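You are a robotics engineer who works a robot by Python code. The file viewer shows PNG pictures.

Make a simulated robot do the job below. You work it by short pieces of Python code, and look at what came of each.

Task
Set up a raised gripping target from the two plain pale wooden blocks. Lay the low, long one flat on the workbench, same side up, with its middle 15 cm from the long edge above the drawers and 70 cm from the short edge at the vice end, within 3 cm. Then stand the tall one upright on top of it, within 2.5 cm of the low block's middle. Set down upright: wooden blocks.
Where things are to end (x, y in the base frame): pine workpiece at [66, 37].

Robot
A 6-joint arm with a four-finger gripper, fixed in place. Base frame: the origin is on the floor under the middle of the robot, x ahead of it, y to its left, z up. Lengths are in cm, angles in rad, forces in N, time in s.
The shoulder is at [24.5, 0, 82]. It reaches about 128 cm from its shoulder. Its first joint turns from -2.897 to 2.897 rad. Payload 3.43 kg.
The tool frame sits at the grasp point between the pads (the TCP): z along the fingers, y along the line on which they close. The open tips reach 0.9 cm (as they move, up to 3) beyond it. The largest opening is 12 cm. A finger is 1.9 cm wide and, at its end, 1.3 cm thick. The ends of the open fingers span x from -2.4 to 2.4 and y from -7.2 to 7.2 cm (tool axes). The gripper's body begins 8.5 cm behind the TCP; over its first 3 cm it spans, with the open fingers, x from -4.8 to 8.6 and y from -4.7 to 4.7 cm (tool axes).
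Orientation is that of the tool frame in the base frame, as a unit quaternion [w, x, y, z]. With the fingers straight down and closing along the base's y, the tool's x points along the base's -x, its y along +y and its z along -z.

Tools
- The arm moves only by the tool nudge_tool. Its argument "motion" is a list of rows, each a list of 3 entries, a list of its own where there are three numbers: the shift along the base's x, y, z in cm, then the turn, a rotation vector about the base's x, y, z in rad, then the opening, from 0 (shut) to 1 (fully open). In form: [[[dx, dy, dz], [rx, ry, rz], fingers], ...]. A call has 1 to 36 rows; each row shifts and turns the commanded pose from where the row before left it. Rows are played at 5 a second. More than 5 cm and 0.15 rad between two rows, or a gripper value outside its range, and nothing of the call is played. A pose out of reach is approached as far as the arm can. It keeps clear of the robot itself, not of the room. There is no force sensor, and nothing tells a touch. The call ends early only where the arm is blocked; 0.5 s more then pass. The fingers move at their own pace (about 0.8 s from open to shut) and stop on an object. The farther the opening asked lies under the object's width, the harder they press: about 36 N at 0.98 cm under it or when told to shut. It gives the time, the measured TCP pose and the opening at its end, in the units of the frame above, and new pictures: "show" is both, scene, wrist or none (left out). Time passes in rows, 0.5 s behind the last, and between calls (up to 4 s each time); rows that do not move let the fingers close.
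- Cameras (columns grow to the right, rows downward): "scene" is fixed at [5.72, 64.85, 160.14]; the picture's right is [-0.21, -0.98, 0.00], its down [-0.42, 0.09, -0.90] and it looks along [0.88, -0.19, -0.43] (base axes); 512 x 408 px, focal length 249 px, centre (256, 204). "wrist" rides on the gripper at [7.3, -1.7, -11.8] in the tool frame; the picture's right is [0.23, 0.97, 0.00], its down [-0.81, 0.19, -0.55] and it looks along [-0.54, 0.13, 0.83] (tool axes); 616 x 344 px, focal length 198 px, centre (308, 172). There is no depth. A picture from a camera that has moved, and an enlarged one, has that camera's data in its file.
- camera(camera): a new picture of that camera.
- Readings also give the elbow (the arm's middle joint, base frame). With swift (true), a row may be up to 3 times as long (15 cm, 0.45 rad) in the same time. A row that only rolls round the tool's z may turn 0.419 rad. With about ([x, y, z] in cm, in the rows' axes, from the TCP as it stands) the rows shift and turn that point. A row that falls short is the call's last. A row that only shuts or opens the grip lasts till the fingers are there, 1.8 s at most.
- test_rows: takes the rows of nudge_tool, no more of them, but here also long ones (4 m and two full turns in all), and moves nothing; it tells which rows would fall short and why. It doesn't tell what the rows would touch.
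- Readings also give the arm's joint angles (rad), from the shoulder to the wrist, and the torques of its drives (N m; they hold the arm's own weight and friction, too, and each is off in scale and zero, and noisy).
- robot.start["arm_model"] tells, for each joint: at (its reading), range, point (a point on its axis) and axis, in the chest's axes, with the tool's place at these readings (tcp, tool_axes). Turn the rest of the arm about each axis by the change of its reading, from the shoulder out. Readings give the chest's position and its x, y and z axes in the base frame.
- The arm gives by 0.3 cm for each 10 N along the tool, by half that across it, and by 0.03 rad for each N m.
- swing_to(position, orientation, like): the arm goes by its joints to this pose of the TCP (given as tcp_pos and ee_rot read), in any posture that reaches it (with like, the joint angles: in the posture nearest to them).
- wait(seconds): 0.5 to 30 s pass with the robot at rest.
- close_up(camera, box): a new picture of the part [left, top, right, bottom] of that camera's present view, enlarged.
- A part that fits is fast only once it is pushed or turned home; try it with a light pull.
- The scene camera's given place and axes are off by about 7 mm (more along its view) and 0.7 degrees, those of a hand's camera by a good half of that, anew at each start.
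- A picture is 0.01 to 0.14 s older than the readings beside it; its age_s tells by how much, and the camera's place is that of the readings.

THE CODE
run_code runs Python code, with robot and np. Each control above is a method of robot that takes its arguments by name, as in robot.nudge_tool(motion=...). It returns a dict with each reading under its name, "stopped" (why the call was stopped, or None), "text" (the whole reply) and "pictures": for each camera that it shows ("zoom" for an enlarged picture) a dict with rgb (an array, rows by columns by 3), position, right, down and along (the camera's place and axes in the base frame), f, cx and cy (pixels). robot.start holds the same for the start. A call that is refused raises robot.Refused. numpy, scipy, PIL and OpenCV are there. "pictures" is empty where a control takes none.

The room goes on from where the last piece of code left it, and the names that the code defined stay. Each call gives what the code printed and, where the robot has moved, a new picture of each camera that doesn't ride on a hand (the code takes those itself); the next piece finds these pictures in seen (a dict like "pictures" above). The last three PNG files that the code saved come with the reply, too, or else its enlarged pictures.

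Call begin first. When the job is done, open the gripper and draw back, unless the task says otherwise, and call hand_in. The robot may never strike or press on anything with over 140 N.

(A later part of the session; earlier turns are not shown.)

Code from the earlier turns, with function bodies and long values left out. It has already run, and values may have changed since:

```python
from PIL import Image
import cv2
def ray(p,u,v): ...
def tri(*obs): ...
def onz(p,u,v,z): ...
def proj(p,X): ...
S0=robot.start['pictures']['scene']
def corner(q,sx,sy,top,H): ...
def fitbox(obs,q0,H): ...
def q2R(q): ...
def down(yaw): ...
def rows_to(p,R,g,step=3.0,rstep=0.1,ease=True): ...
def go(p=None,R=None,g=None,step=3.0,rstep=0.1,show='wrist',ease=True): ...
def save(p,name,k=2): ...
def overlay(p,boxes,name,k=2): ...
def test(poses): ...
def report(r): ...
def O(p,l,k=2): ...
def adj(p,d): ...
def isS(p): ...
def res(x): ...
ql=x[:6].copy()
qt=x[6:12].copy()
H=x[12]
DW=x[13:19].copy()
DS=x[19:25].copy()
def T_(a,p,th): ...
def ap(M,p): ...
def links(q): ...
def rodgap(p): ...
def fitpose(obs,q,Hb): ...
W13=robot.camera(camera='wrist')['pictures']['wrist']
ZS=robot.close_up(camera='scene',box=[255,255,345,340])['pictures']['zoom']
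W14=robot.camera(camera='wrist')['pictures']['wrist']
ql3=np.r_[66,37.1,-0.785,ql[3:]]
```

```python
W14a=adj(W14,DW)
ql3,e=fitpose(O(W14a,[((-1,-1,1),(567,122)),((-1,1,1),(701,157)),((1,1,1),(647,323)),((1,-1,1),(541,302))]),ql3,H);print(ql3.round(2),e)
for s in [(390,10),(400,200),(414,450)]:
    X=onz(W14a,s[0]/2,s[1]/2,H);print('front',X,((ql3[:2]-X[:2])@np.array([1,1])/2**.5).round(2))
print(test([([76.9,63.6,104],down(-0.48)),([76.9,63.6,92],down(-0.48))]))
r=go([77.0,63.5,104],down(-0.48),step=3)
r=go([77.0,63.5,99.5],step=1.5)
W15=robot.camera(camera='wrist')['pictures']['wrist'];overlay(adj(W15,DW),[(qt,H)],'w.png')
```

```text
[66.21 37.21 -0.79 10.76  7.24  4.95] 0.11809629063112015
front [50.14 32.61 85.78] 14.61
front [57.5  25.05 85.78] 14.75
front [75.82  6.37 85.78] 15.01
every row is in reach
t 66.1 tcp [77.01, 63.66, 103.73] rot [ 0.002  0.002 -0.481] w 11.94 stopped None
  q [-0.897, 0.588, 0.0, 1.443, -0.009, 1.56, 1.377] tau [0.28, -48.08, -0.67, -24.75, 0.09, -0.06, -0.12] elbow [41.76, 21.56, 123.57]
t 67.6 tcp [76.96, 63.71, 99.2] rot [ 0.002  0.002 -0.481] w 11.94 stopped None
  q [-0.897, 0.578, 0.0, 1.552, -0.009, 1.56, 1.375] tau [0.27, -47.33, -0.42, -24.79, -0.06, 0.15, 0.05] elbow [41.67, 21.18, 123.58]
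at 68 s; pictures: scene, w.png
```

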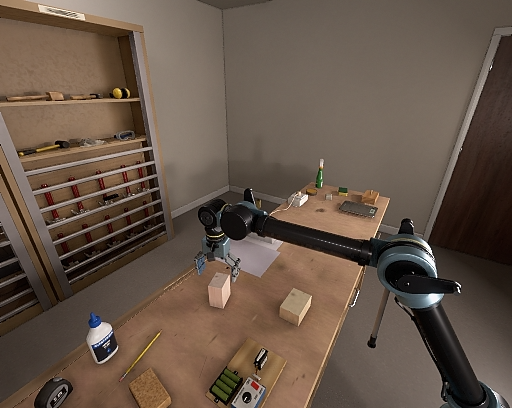

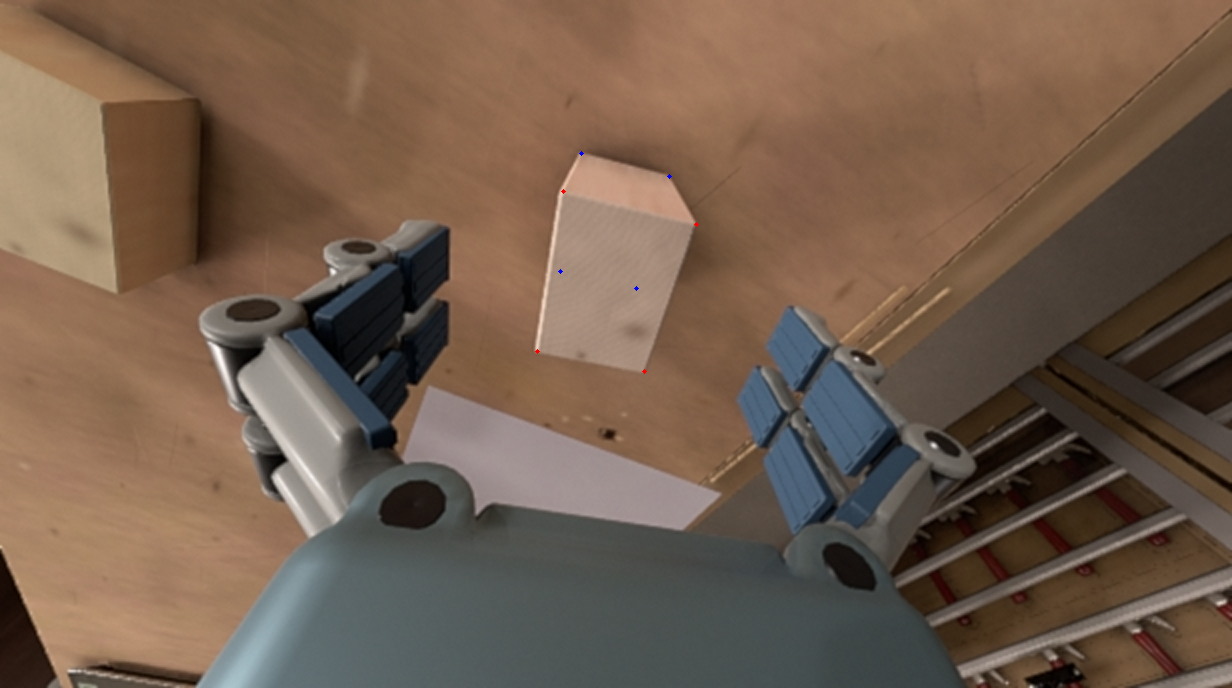

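```python
r=go([76.9,63.45,92.3],step=1.2)
r=go(g=0.6)
r=go(g=0.5)
r=go(g=0.42)
r=go(g=0.0)
r=robot.nudge_tool(motion=[[[0,0,0],[0,0,0],0.0]]*2,show='none');report(r);grip3=r
W16=robot.camera(camera='wrist')['pictures']['wrist']
r=go([76.9,63.45,94.5],step=0.8)
r=robot.wait(seconds=2);report(r)
W17=robot.camera(camera='wrist')['pictures']['wrist']
Image.fromarray(np.vstack([W16['rgb'],W17['rgb']])).resize((924,1032),Image.LANCZOS).save('w.png')
ZS=robot.close_up(camera='scene',box=[175,240,265,320])['pictures']['zoom'];save(ZS,'z.png')
```

```text
t 70.0 tcp [76.89, 63.63, 92.14] rot [ 0.002  0.002 -0.481] w 11.94 stopped None
  q [-0.897, 0.586, 0.0, 1.707, -0.009, 1.56, 1.375] tau [0.05, -47.04, -0.38, -24.72, 0.12, 0.09, -0.11] elbow [41.55, 21.58, 123.51]
t 70.7 tcp [76.78, 63.61, 92.22] rot [ 0.002 -0.006 -0.481] w 7.17 stopped None
  q [-0.899, 0.585, 0.0, 1.707, -0.014, 1.557, 1.379] tau [-0.08, -47.45, -0.13, -25.1, 0.08, -0.01, -0.16] elbow [41.96, 21.22, 123.79]
t 71.3 tcp [76.78, 63.65, 92.17] rot [ 0.002 -0.004 -0.481] w 5.97 stopped None
  q [-0.899, 0.583, 0.0, 1.709, -0.014, 1.559, 1.379] tau [-0.45, -46.9, -0.15, -25.15, 0.03, 0.14, 0.01] elbow [41.69, 21.5, 123.5]
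t 71.9 tcp [76.78, 63.67, 92.17] rot [ 0.002 -0.004 -0.481] w 5.47 stopped None
  q [-0.899, 0.585, 0.0, 1.709, -0.012, 1.559, 1.377] tau [-0.23, -47.0, -0.02, -24.89, -0.05, 0.02, -0.1] elbow [41.69, 21.5, 123.5]
t 72.5 tcp [76.78, 63.67, 92.18] rot [ 0.002 -0.004 -0.481] w 5.47 stopped None
  q [-0.899, 0.585, 0.0, 1.709, -0.012, 1.559, 1.379] tau [0.37, -46.73, -0.29, -24.96, 0.13, -0.11, -0.11] elbow [41.69, 21.5, 123.5]
t 73.0 tcp [76.78, 63.67, 92.18] rot [ 0.002 -0.004 -0.481] w 5.47 stopped None
  q [-0.899, 0.585, 0.0, 1.709, -0.012, 1.559, 1.379] tau [-0.2, -46.12, 0.32, -24.62, 0.14, -0.02, -0.06] elbow [41.69, 21.5, 123.5]
t 74.6 tcp [76.89, 63.47, 94.27] rot [ 0.002 -0.002 -0.478] w 5.47 stopped None
  q [-0.897, 0.579, 0.0, 1.662, -0.012, 1.559, 1.375] tau [0.27, -48.26, 0.19, -25.39, 0.12, -0.04, -0.21] elbow [41.63, 21.41, 123.52]
t 76.6 tcp [76.9, 63.47, 94.27] rot [ 0.002 -0.002 -0.478] w 5.47 stopped None
  q [-0.897, 0.579, 0.0, 1.662, -0.012, 1.559, 1.375] tau [-0.11, -47.51, 0.0, -25.84, 0.13, -0.06, -0.12] elbow [41.63, 21.41, 123.52]
at 77 s; pictures: scene, w.png, z.png
```

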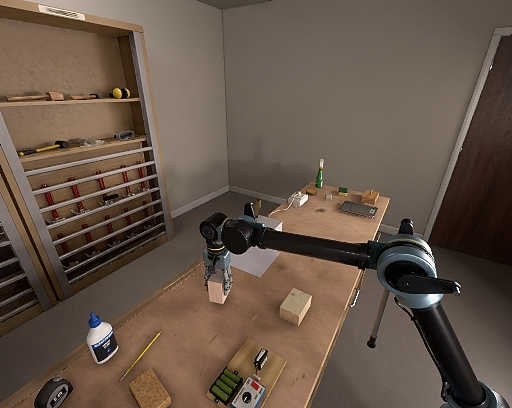

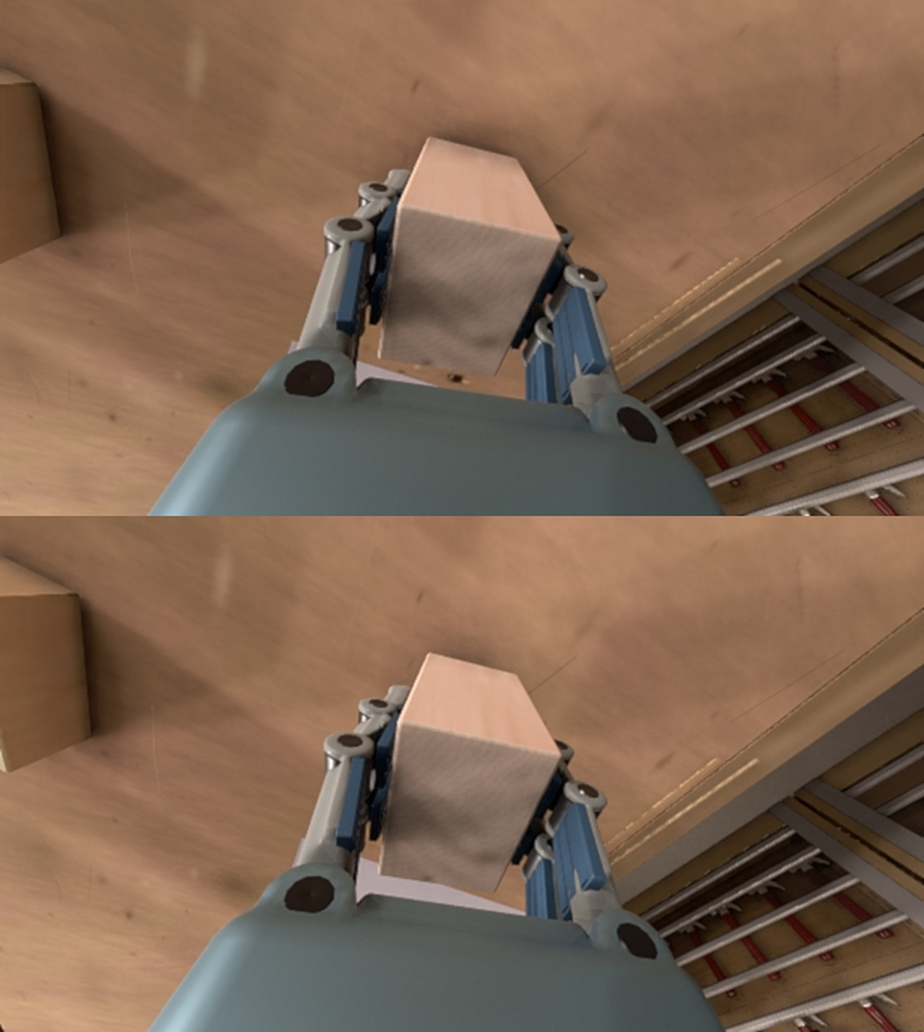

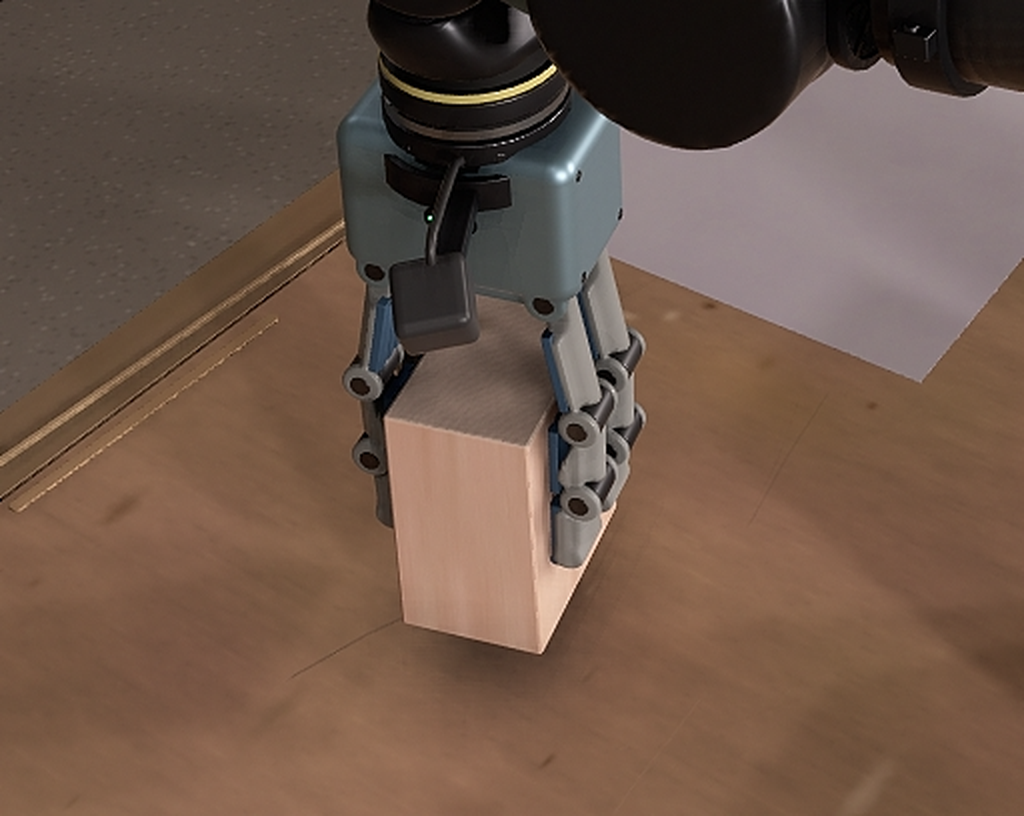

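```python
for p,yaw in [([75,55.5,94.5],-0.65),([73.2,47.5,94.5],-0.785),([73,47,99.6],-0.785),([66.3,37.1,99.4],-0.785)]:
    r=go(p,down(yaw),step=1.3)
    if r['width']<5.1 or r['stopped']: print('LOST');break
W18=robot.camera(camera='wrist')['pictures']['wrist']
qt2=np.r_[r['tcp_pos'][:2],-0.785,qt[3:]]
overlay(adj(W18,DW),[(ql3,H),(qt2,H+r['tcp_pos'][2]-92.18)],'w.png')
ZS=robot.close_up(camera='scene',box=[255,250,345,335])['pictures']['zoom'];save(ZS,'z.png')
```

```text
t 79.1 tcp [74.86, 55.59, 94.34] rot [ 0.002 -0.002 -0.649] w 5.47 stopped None
  q [-0.85, 0.422, 0.0, 1.747, -0.01, 1.56, 1.499] tau [0.32, -41.19, -0.38, -25.09, 0.17, 0.05, -0.03] elbow [37.97, 15.35, 127.34]
t 81.6 tcp [73.15, 47.58, 94.49] rot [ 0.     0.004 -0.781] w 5.47 stopped None
  q [-0.791, 0.284, 0.0, 1.803, -0.009, 1.562, 1.573] tau [0.48, -35.77, 0.14, -25.12, 0.11, -0.08, -0.07] elbow [34.29, 10.1, 129.6]
t 83.4 tcp [73.06, 47.23, 99.41] rot [-0.002  0.    -0.788] w 5.47 stopped None
  q [-0.789, 0.257, 0.0, 1.696, -0.01, 1.56, 1.576] tau [0.57, -34.86, 0.02, -25.57, 0.1, -0.05, -0.16] elbow [33.23, 8.9, 129.98]
t 86.4 tcp [66.27, 37.23, 99.27] rot [ 0.002  0.002 -0.784] w 5.47 stopped None
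  q [-0.749, 0.023, 0.0, 1.738, -0.01, 1.559, 1.534] tau [0.99, -23.86, 0.19, -26.02, 0.03, 0.06, -0.04] elbow [25.27, 0.9, 131.73]
at 86 s; pictures: scene, w.png, z.png
```

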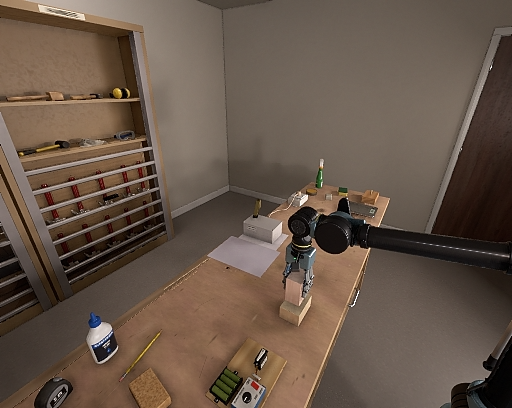

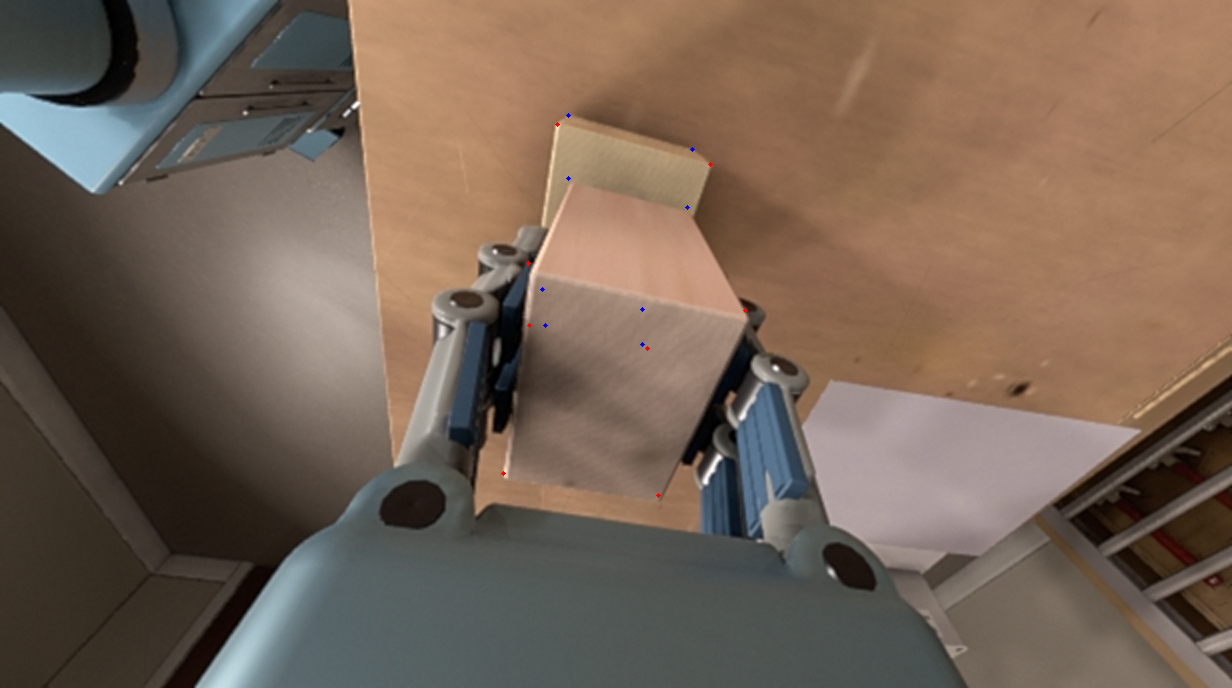

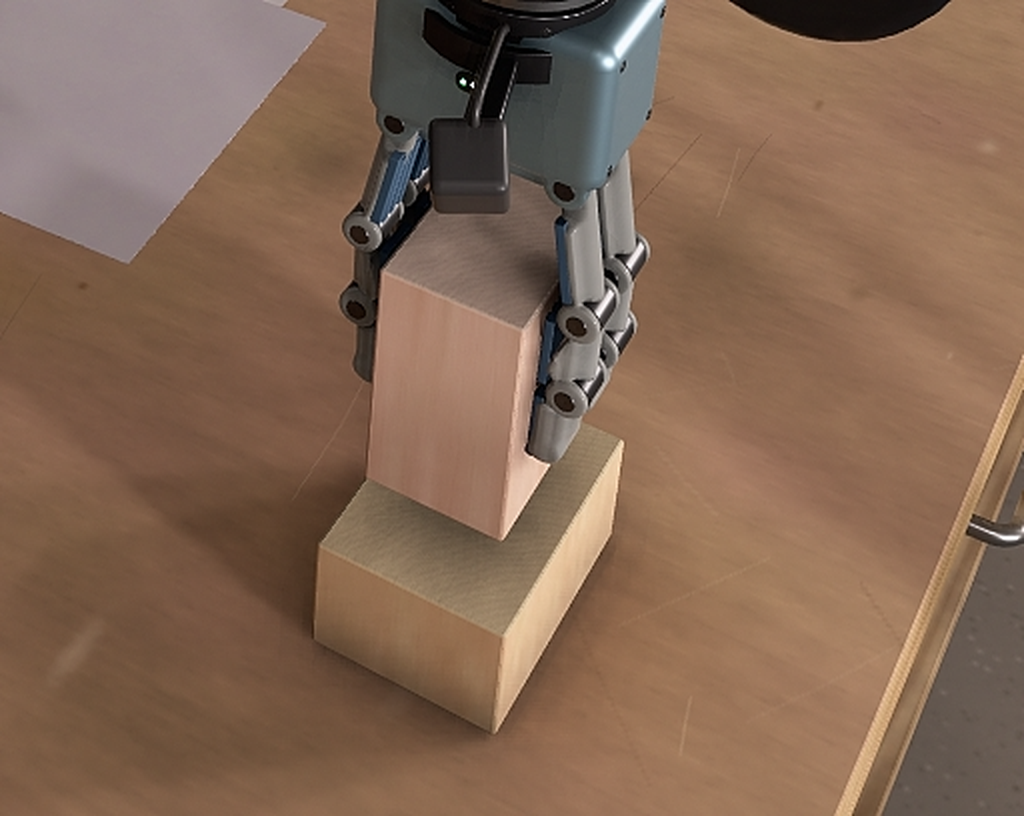

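```python
r=go([66.05,37.15,98.1],step=0.6)
for zz in (97.7,97.5,97.3,97.1,96.9,96.7):
    r=go([66.05,37.15,zz],step=0.6)
    if r['joint torques'][3]>-22.8: print('touch');break
ZS=robot.close_up(camera='scene',box=[255,250,345,335])['pictures']['zoom'];save(ZS,'z.png')
```

```text
t 87.8 tcp [66.01, 37.29, 97.95] rot [ 0.002  0.    -0.786] w 5.47 stopped None
  q [-0.752, 0.024, 0.0, 1.77, -0.01, 1.56, 1.538] tau [0.06, -23.54, -0.13, -24.96, -0.12, 0.01, -0.02] elbow [25.6, 0.59, 132.12]
t 88.4 tcp [66.04, 37.16, 97.69] rot [ 0.     0.002 -0.786] w 5.47 stopped None
  q [-0.752, 0.028, 0.0, 1.777, -0.01, 1.56, 1.538] tau [-0.01, -23.79, 0.33, -25.85, 0.03, -0.1, -0.03] elbow [25.41, 0.75, 131.73]
t 89.0 tcp [66.1, 37.4, 97.41] rot [ 0.     0.002 -0.786] w 5.47 stopped None
  q [-0.75, 0.028, 0.0, 1.782, -0.01, 1.56, 1.538] tau [0.14, -24.42, -0.33, -25.63, -0.16, 0.0, -0.03] elbow [25.41, 0.75, 131.73]
t 89.7 tcp [66.15, 37.24, 97.05] rot [ 0.    -0.002 -0.789] w 5.47 stopped None
  q [-0.752, 0.028, 0.0, 1.785, -0.012, 1.559, 1.538] tau [-0.44, -24.85, -0.7, -24.06, 0.07, 0.13, -0.09] elbow [25.41, 0.75, 131.73]
t 90.1 tcp [66.12, 37.21, 97.04] rot [ 0.002 -0.004 -0.786] w 5.47 stopped None
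  q [-0.752, 0.028, 0.0, 1.785, -0.012, 1.559, 1.538] tau [0.88, -24.19, -0.01, -20.95, 0.11, -0.04, -0.02] elbow [25.41, 0.75, 131.73]
touch
at 90 s; pictures: scene, z.png
```

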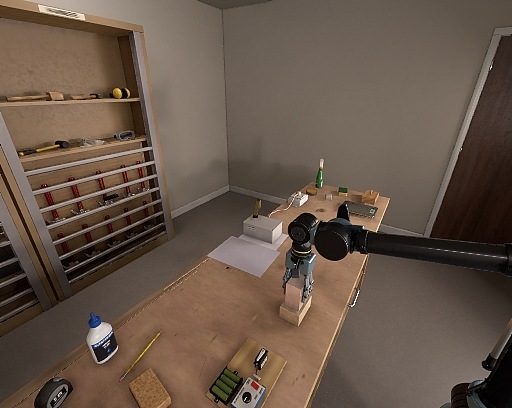

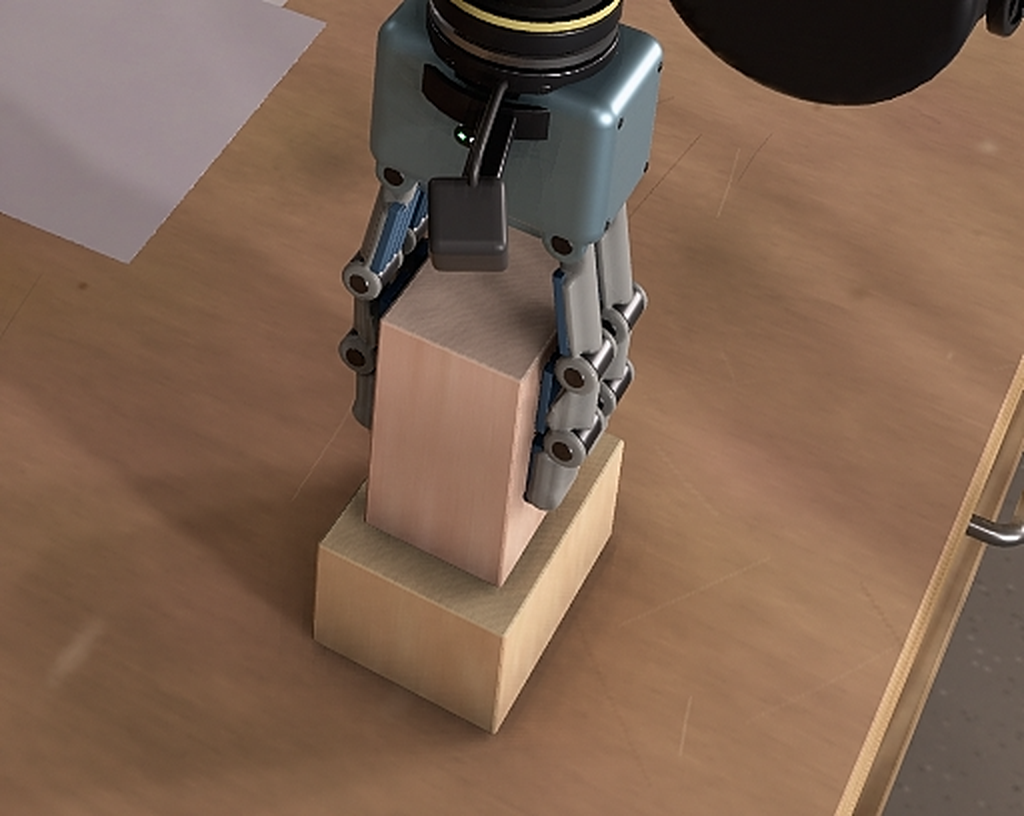

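```python
r=go([66.05,37.15,97.2])
r=go(g=0.53)
r=go(g=0.7)
r=go(g=1.0)
r=go([66.05,37.15,112],step=2)
W19=robot.camera(camera='wrist')['pictures']['wrist']
qt3=np.r_[ql3[:2],-0.785,qt[3:]]
overlay(adj(W19,DW),[(ql3,H),(qt3,H+ql[5])],'w.png')
r=go([52,26,120],down(0.0),step=2.5)
r=robot.wait(seconds=3)
Z3=robot.close_up(camera='scene',box=[255,255,340,335])['pictures']['zoom'];overlay(adj(Z3,DS),[(ql3,H),(qt3,H+ql[5])],'z.png')
S9=robot.camera(camera='scene')['pictures']['scene']
d=np.abs(cv2.GaussianBlur(S9['rgb'],(3,3),0).astype(int)-cv2.GaussianBlur(S0['rgb'],(3,3),0).astype(int)).max(2)
Image.fromarray(np.clip(d*4,0,255).astype(np.uint8)).resize((1024,816)).save('d.png')
```

```text
t 90.5 tcp [66.12, 37.21, 97.04] rot [ 0.002 -0.004 -0.786] w 5.47 stopped None
  q [-0.752, 0.026, 0.0, 1.785, -0.012, 1.559, 1.538] tau [0.88, -23.72, -0.4, -23.51, 0.06, -0.01, -0.08] elbow [25.41, 0.75, 131.73]
t 91.1 tcp [66.04, 37.25, 96.99] rot [ 0.002 -0.002 -0.786] w 6.36 stopped None
  q [-0.75, 0.028, 0.0, 1.791, -0.01, 1.559, 1.538] tau [0.79, -23.75, 0.08, -24.2, 0.11, 0.01, -0.12] elbow [25.41, 0.75, 131.73]
t 91.7 tcp [66.04, 37.21, 97.06] rot [ 0.002 -0.002 -0.786] w 8.3 stopped None
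  q [-0.752, 0.028, 0.0, 1.791, -0.01, 1.559, 1.538] tau [0.47, -24.29, -0.29, -24.4, 0.14, -0.08, -0.11] elbow [25.41, 0.75, 131.73]
t 92.5 tcp [66.06, 37.21, 97.05] rot [ 0.002 -0.002 -0.784] w 11.95 stopped None
  q [-0.75, 0.028, 0.0, 1.791, -0.009, 1.56, 1.538] tau [0.25, -24.02, -0.66, -23.99, 0.13, 0.04, 0.06] elbow [25.29, 0.91, 131.83]
t 95.2 tcp [66.12, 37.26, 111.91] rot [ 0.002 -0.002 -0.784] w 11.95 stopped None
  q [-0.754, 0.01, 0.0, 1.454, -0.009, 1.56, 1.539] tau [0.42, -24.82, 0.21, -24.37, -0.01, -0.02, -0.07] elbow [24.87, 0.47, 131.79]
t 97.7 tcp [52.03, 26.09, 119.81] rot [ 0.004 -0.004  0.   ] w 11.95 stopped None
  q [-0.794, -0.305, 0.0, 1.218, -0.009, 1.557, 0.796] tau [0.93, -8.37, -0.48, -23.16, 0.09, 0.02, -0.07] elbow [14.11, -10.72, 129.56]
at 101 s; pictures: scene, w.png, z.png, d.png
```

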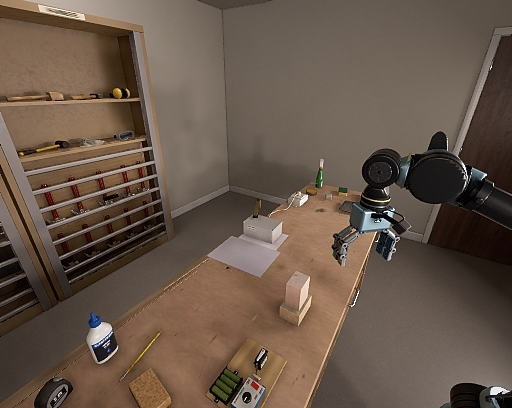

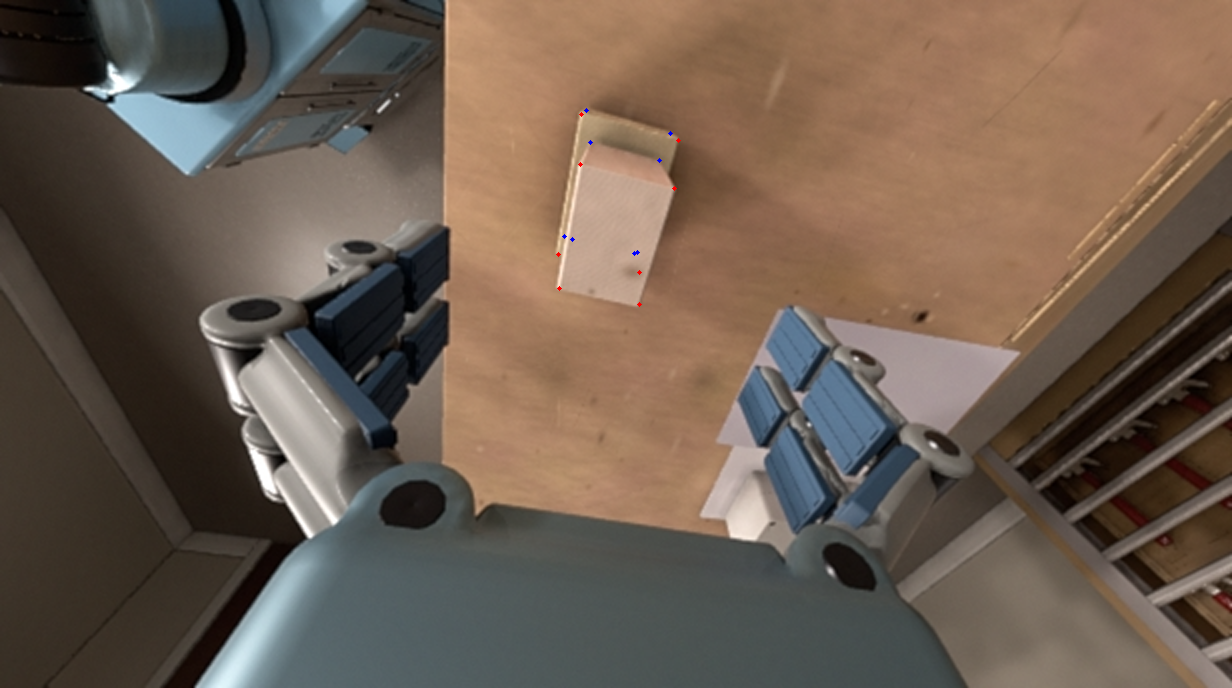

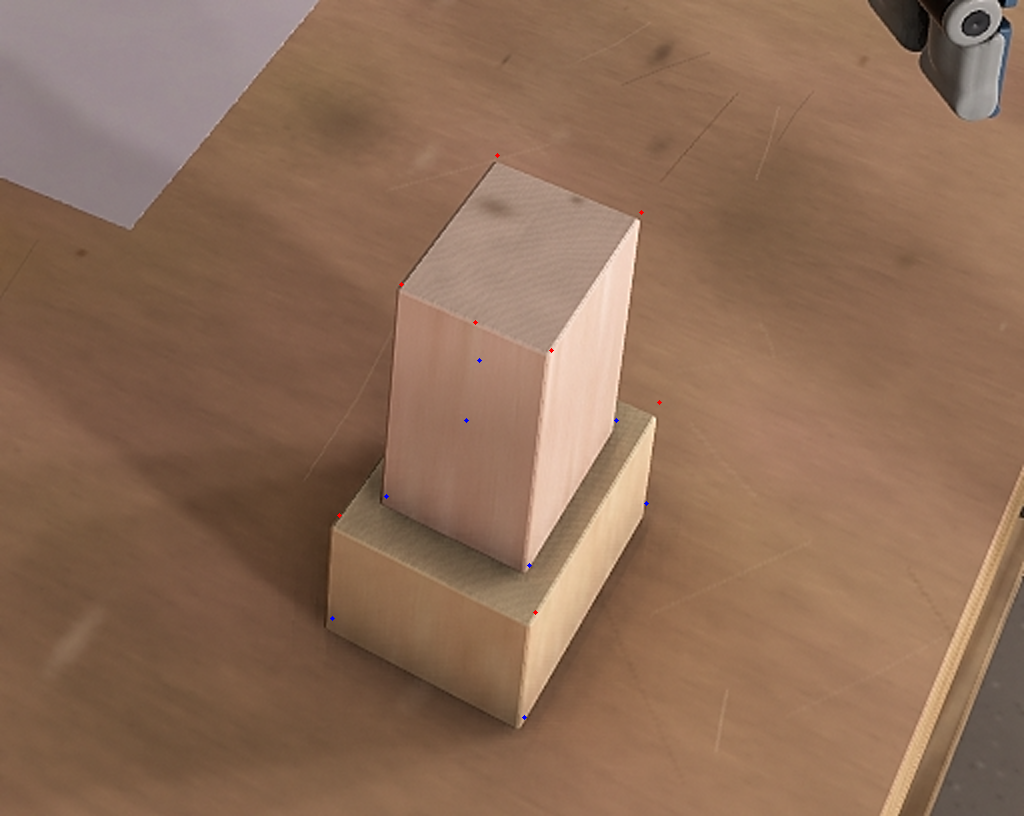

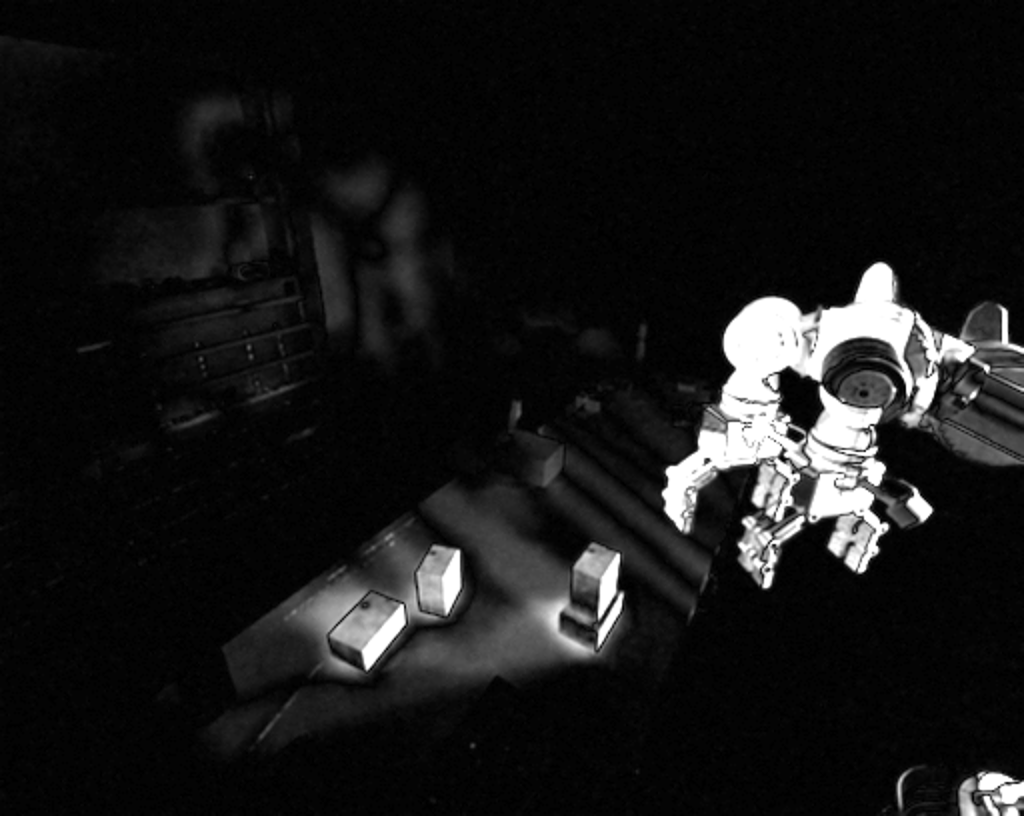

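Request:
hand_in()

```text
Handed in.
```

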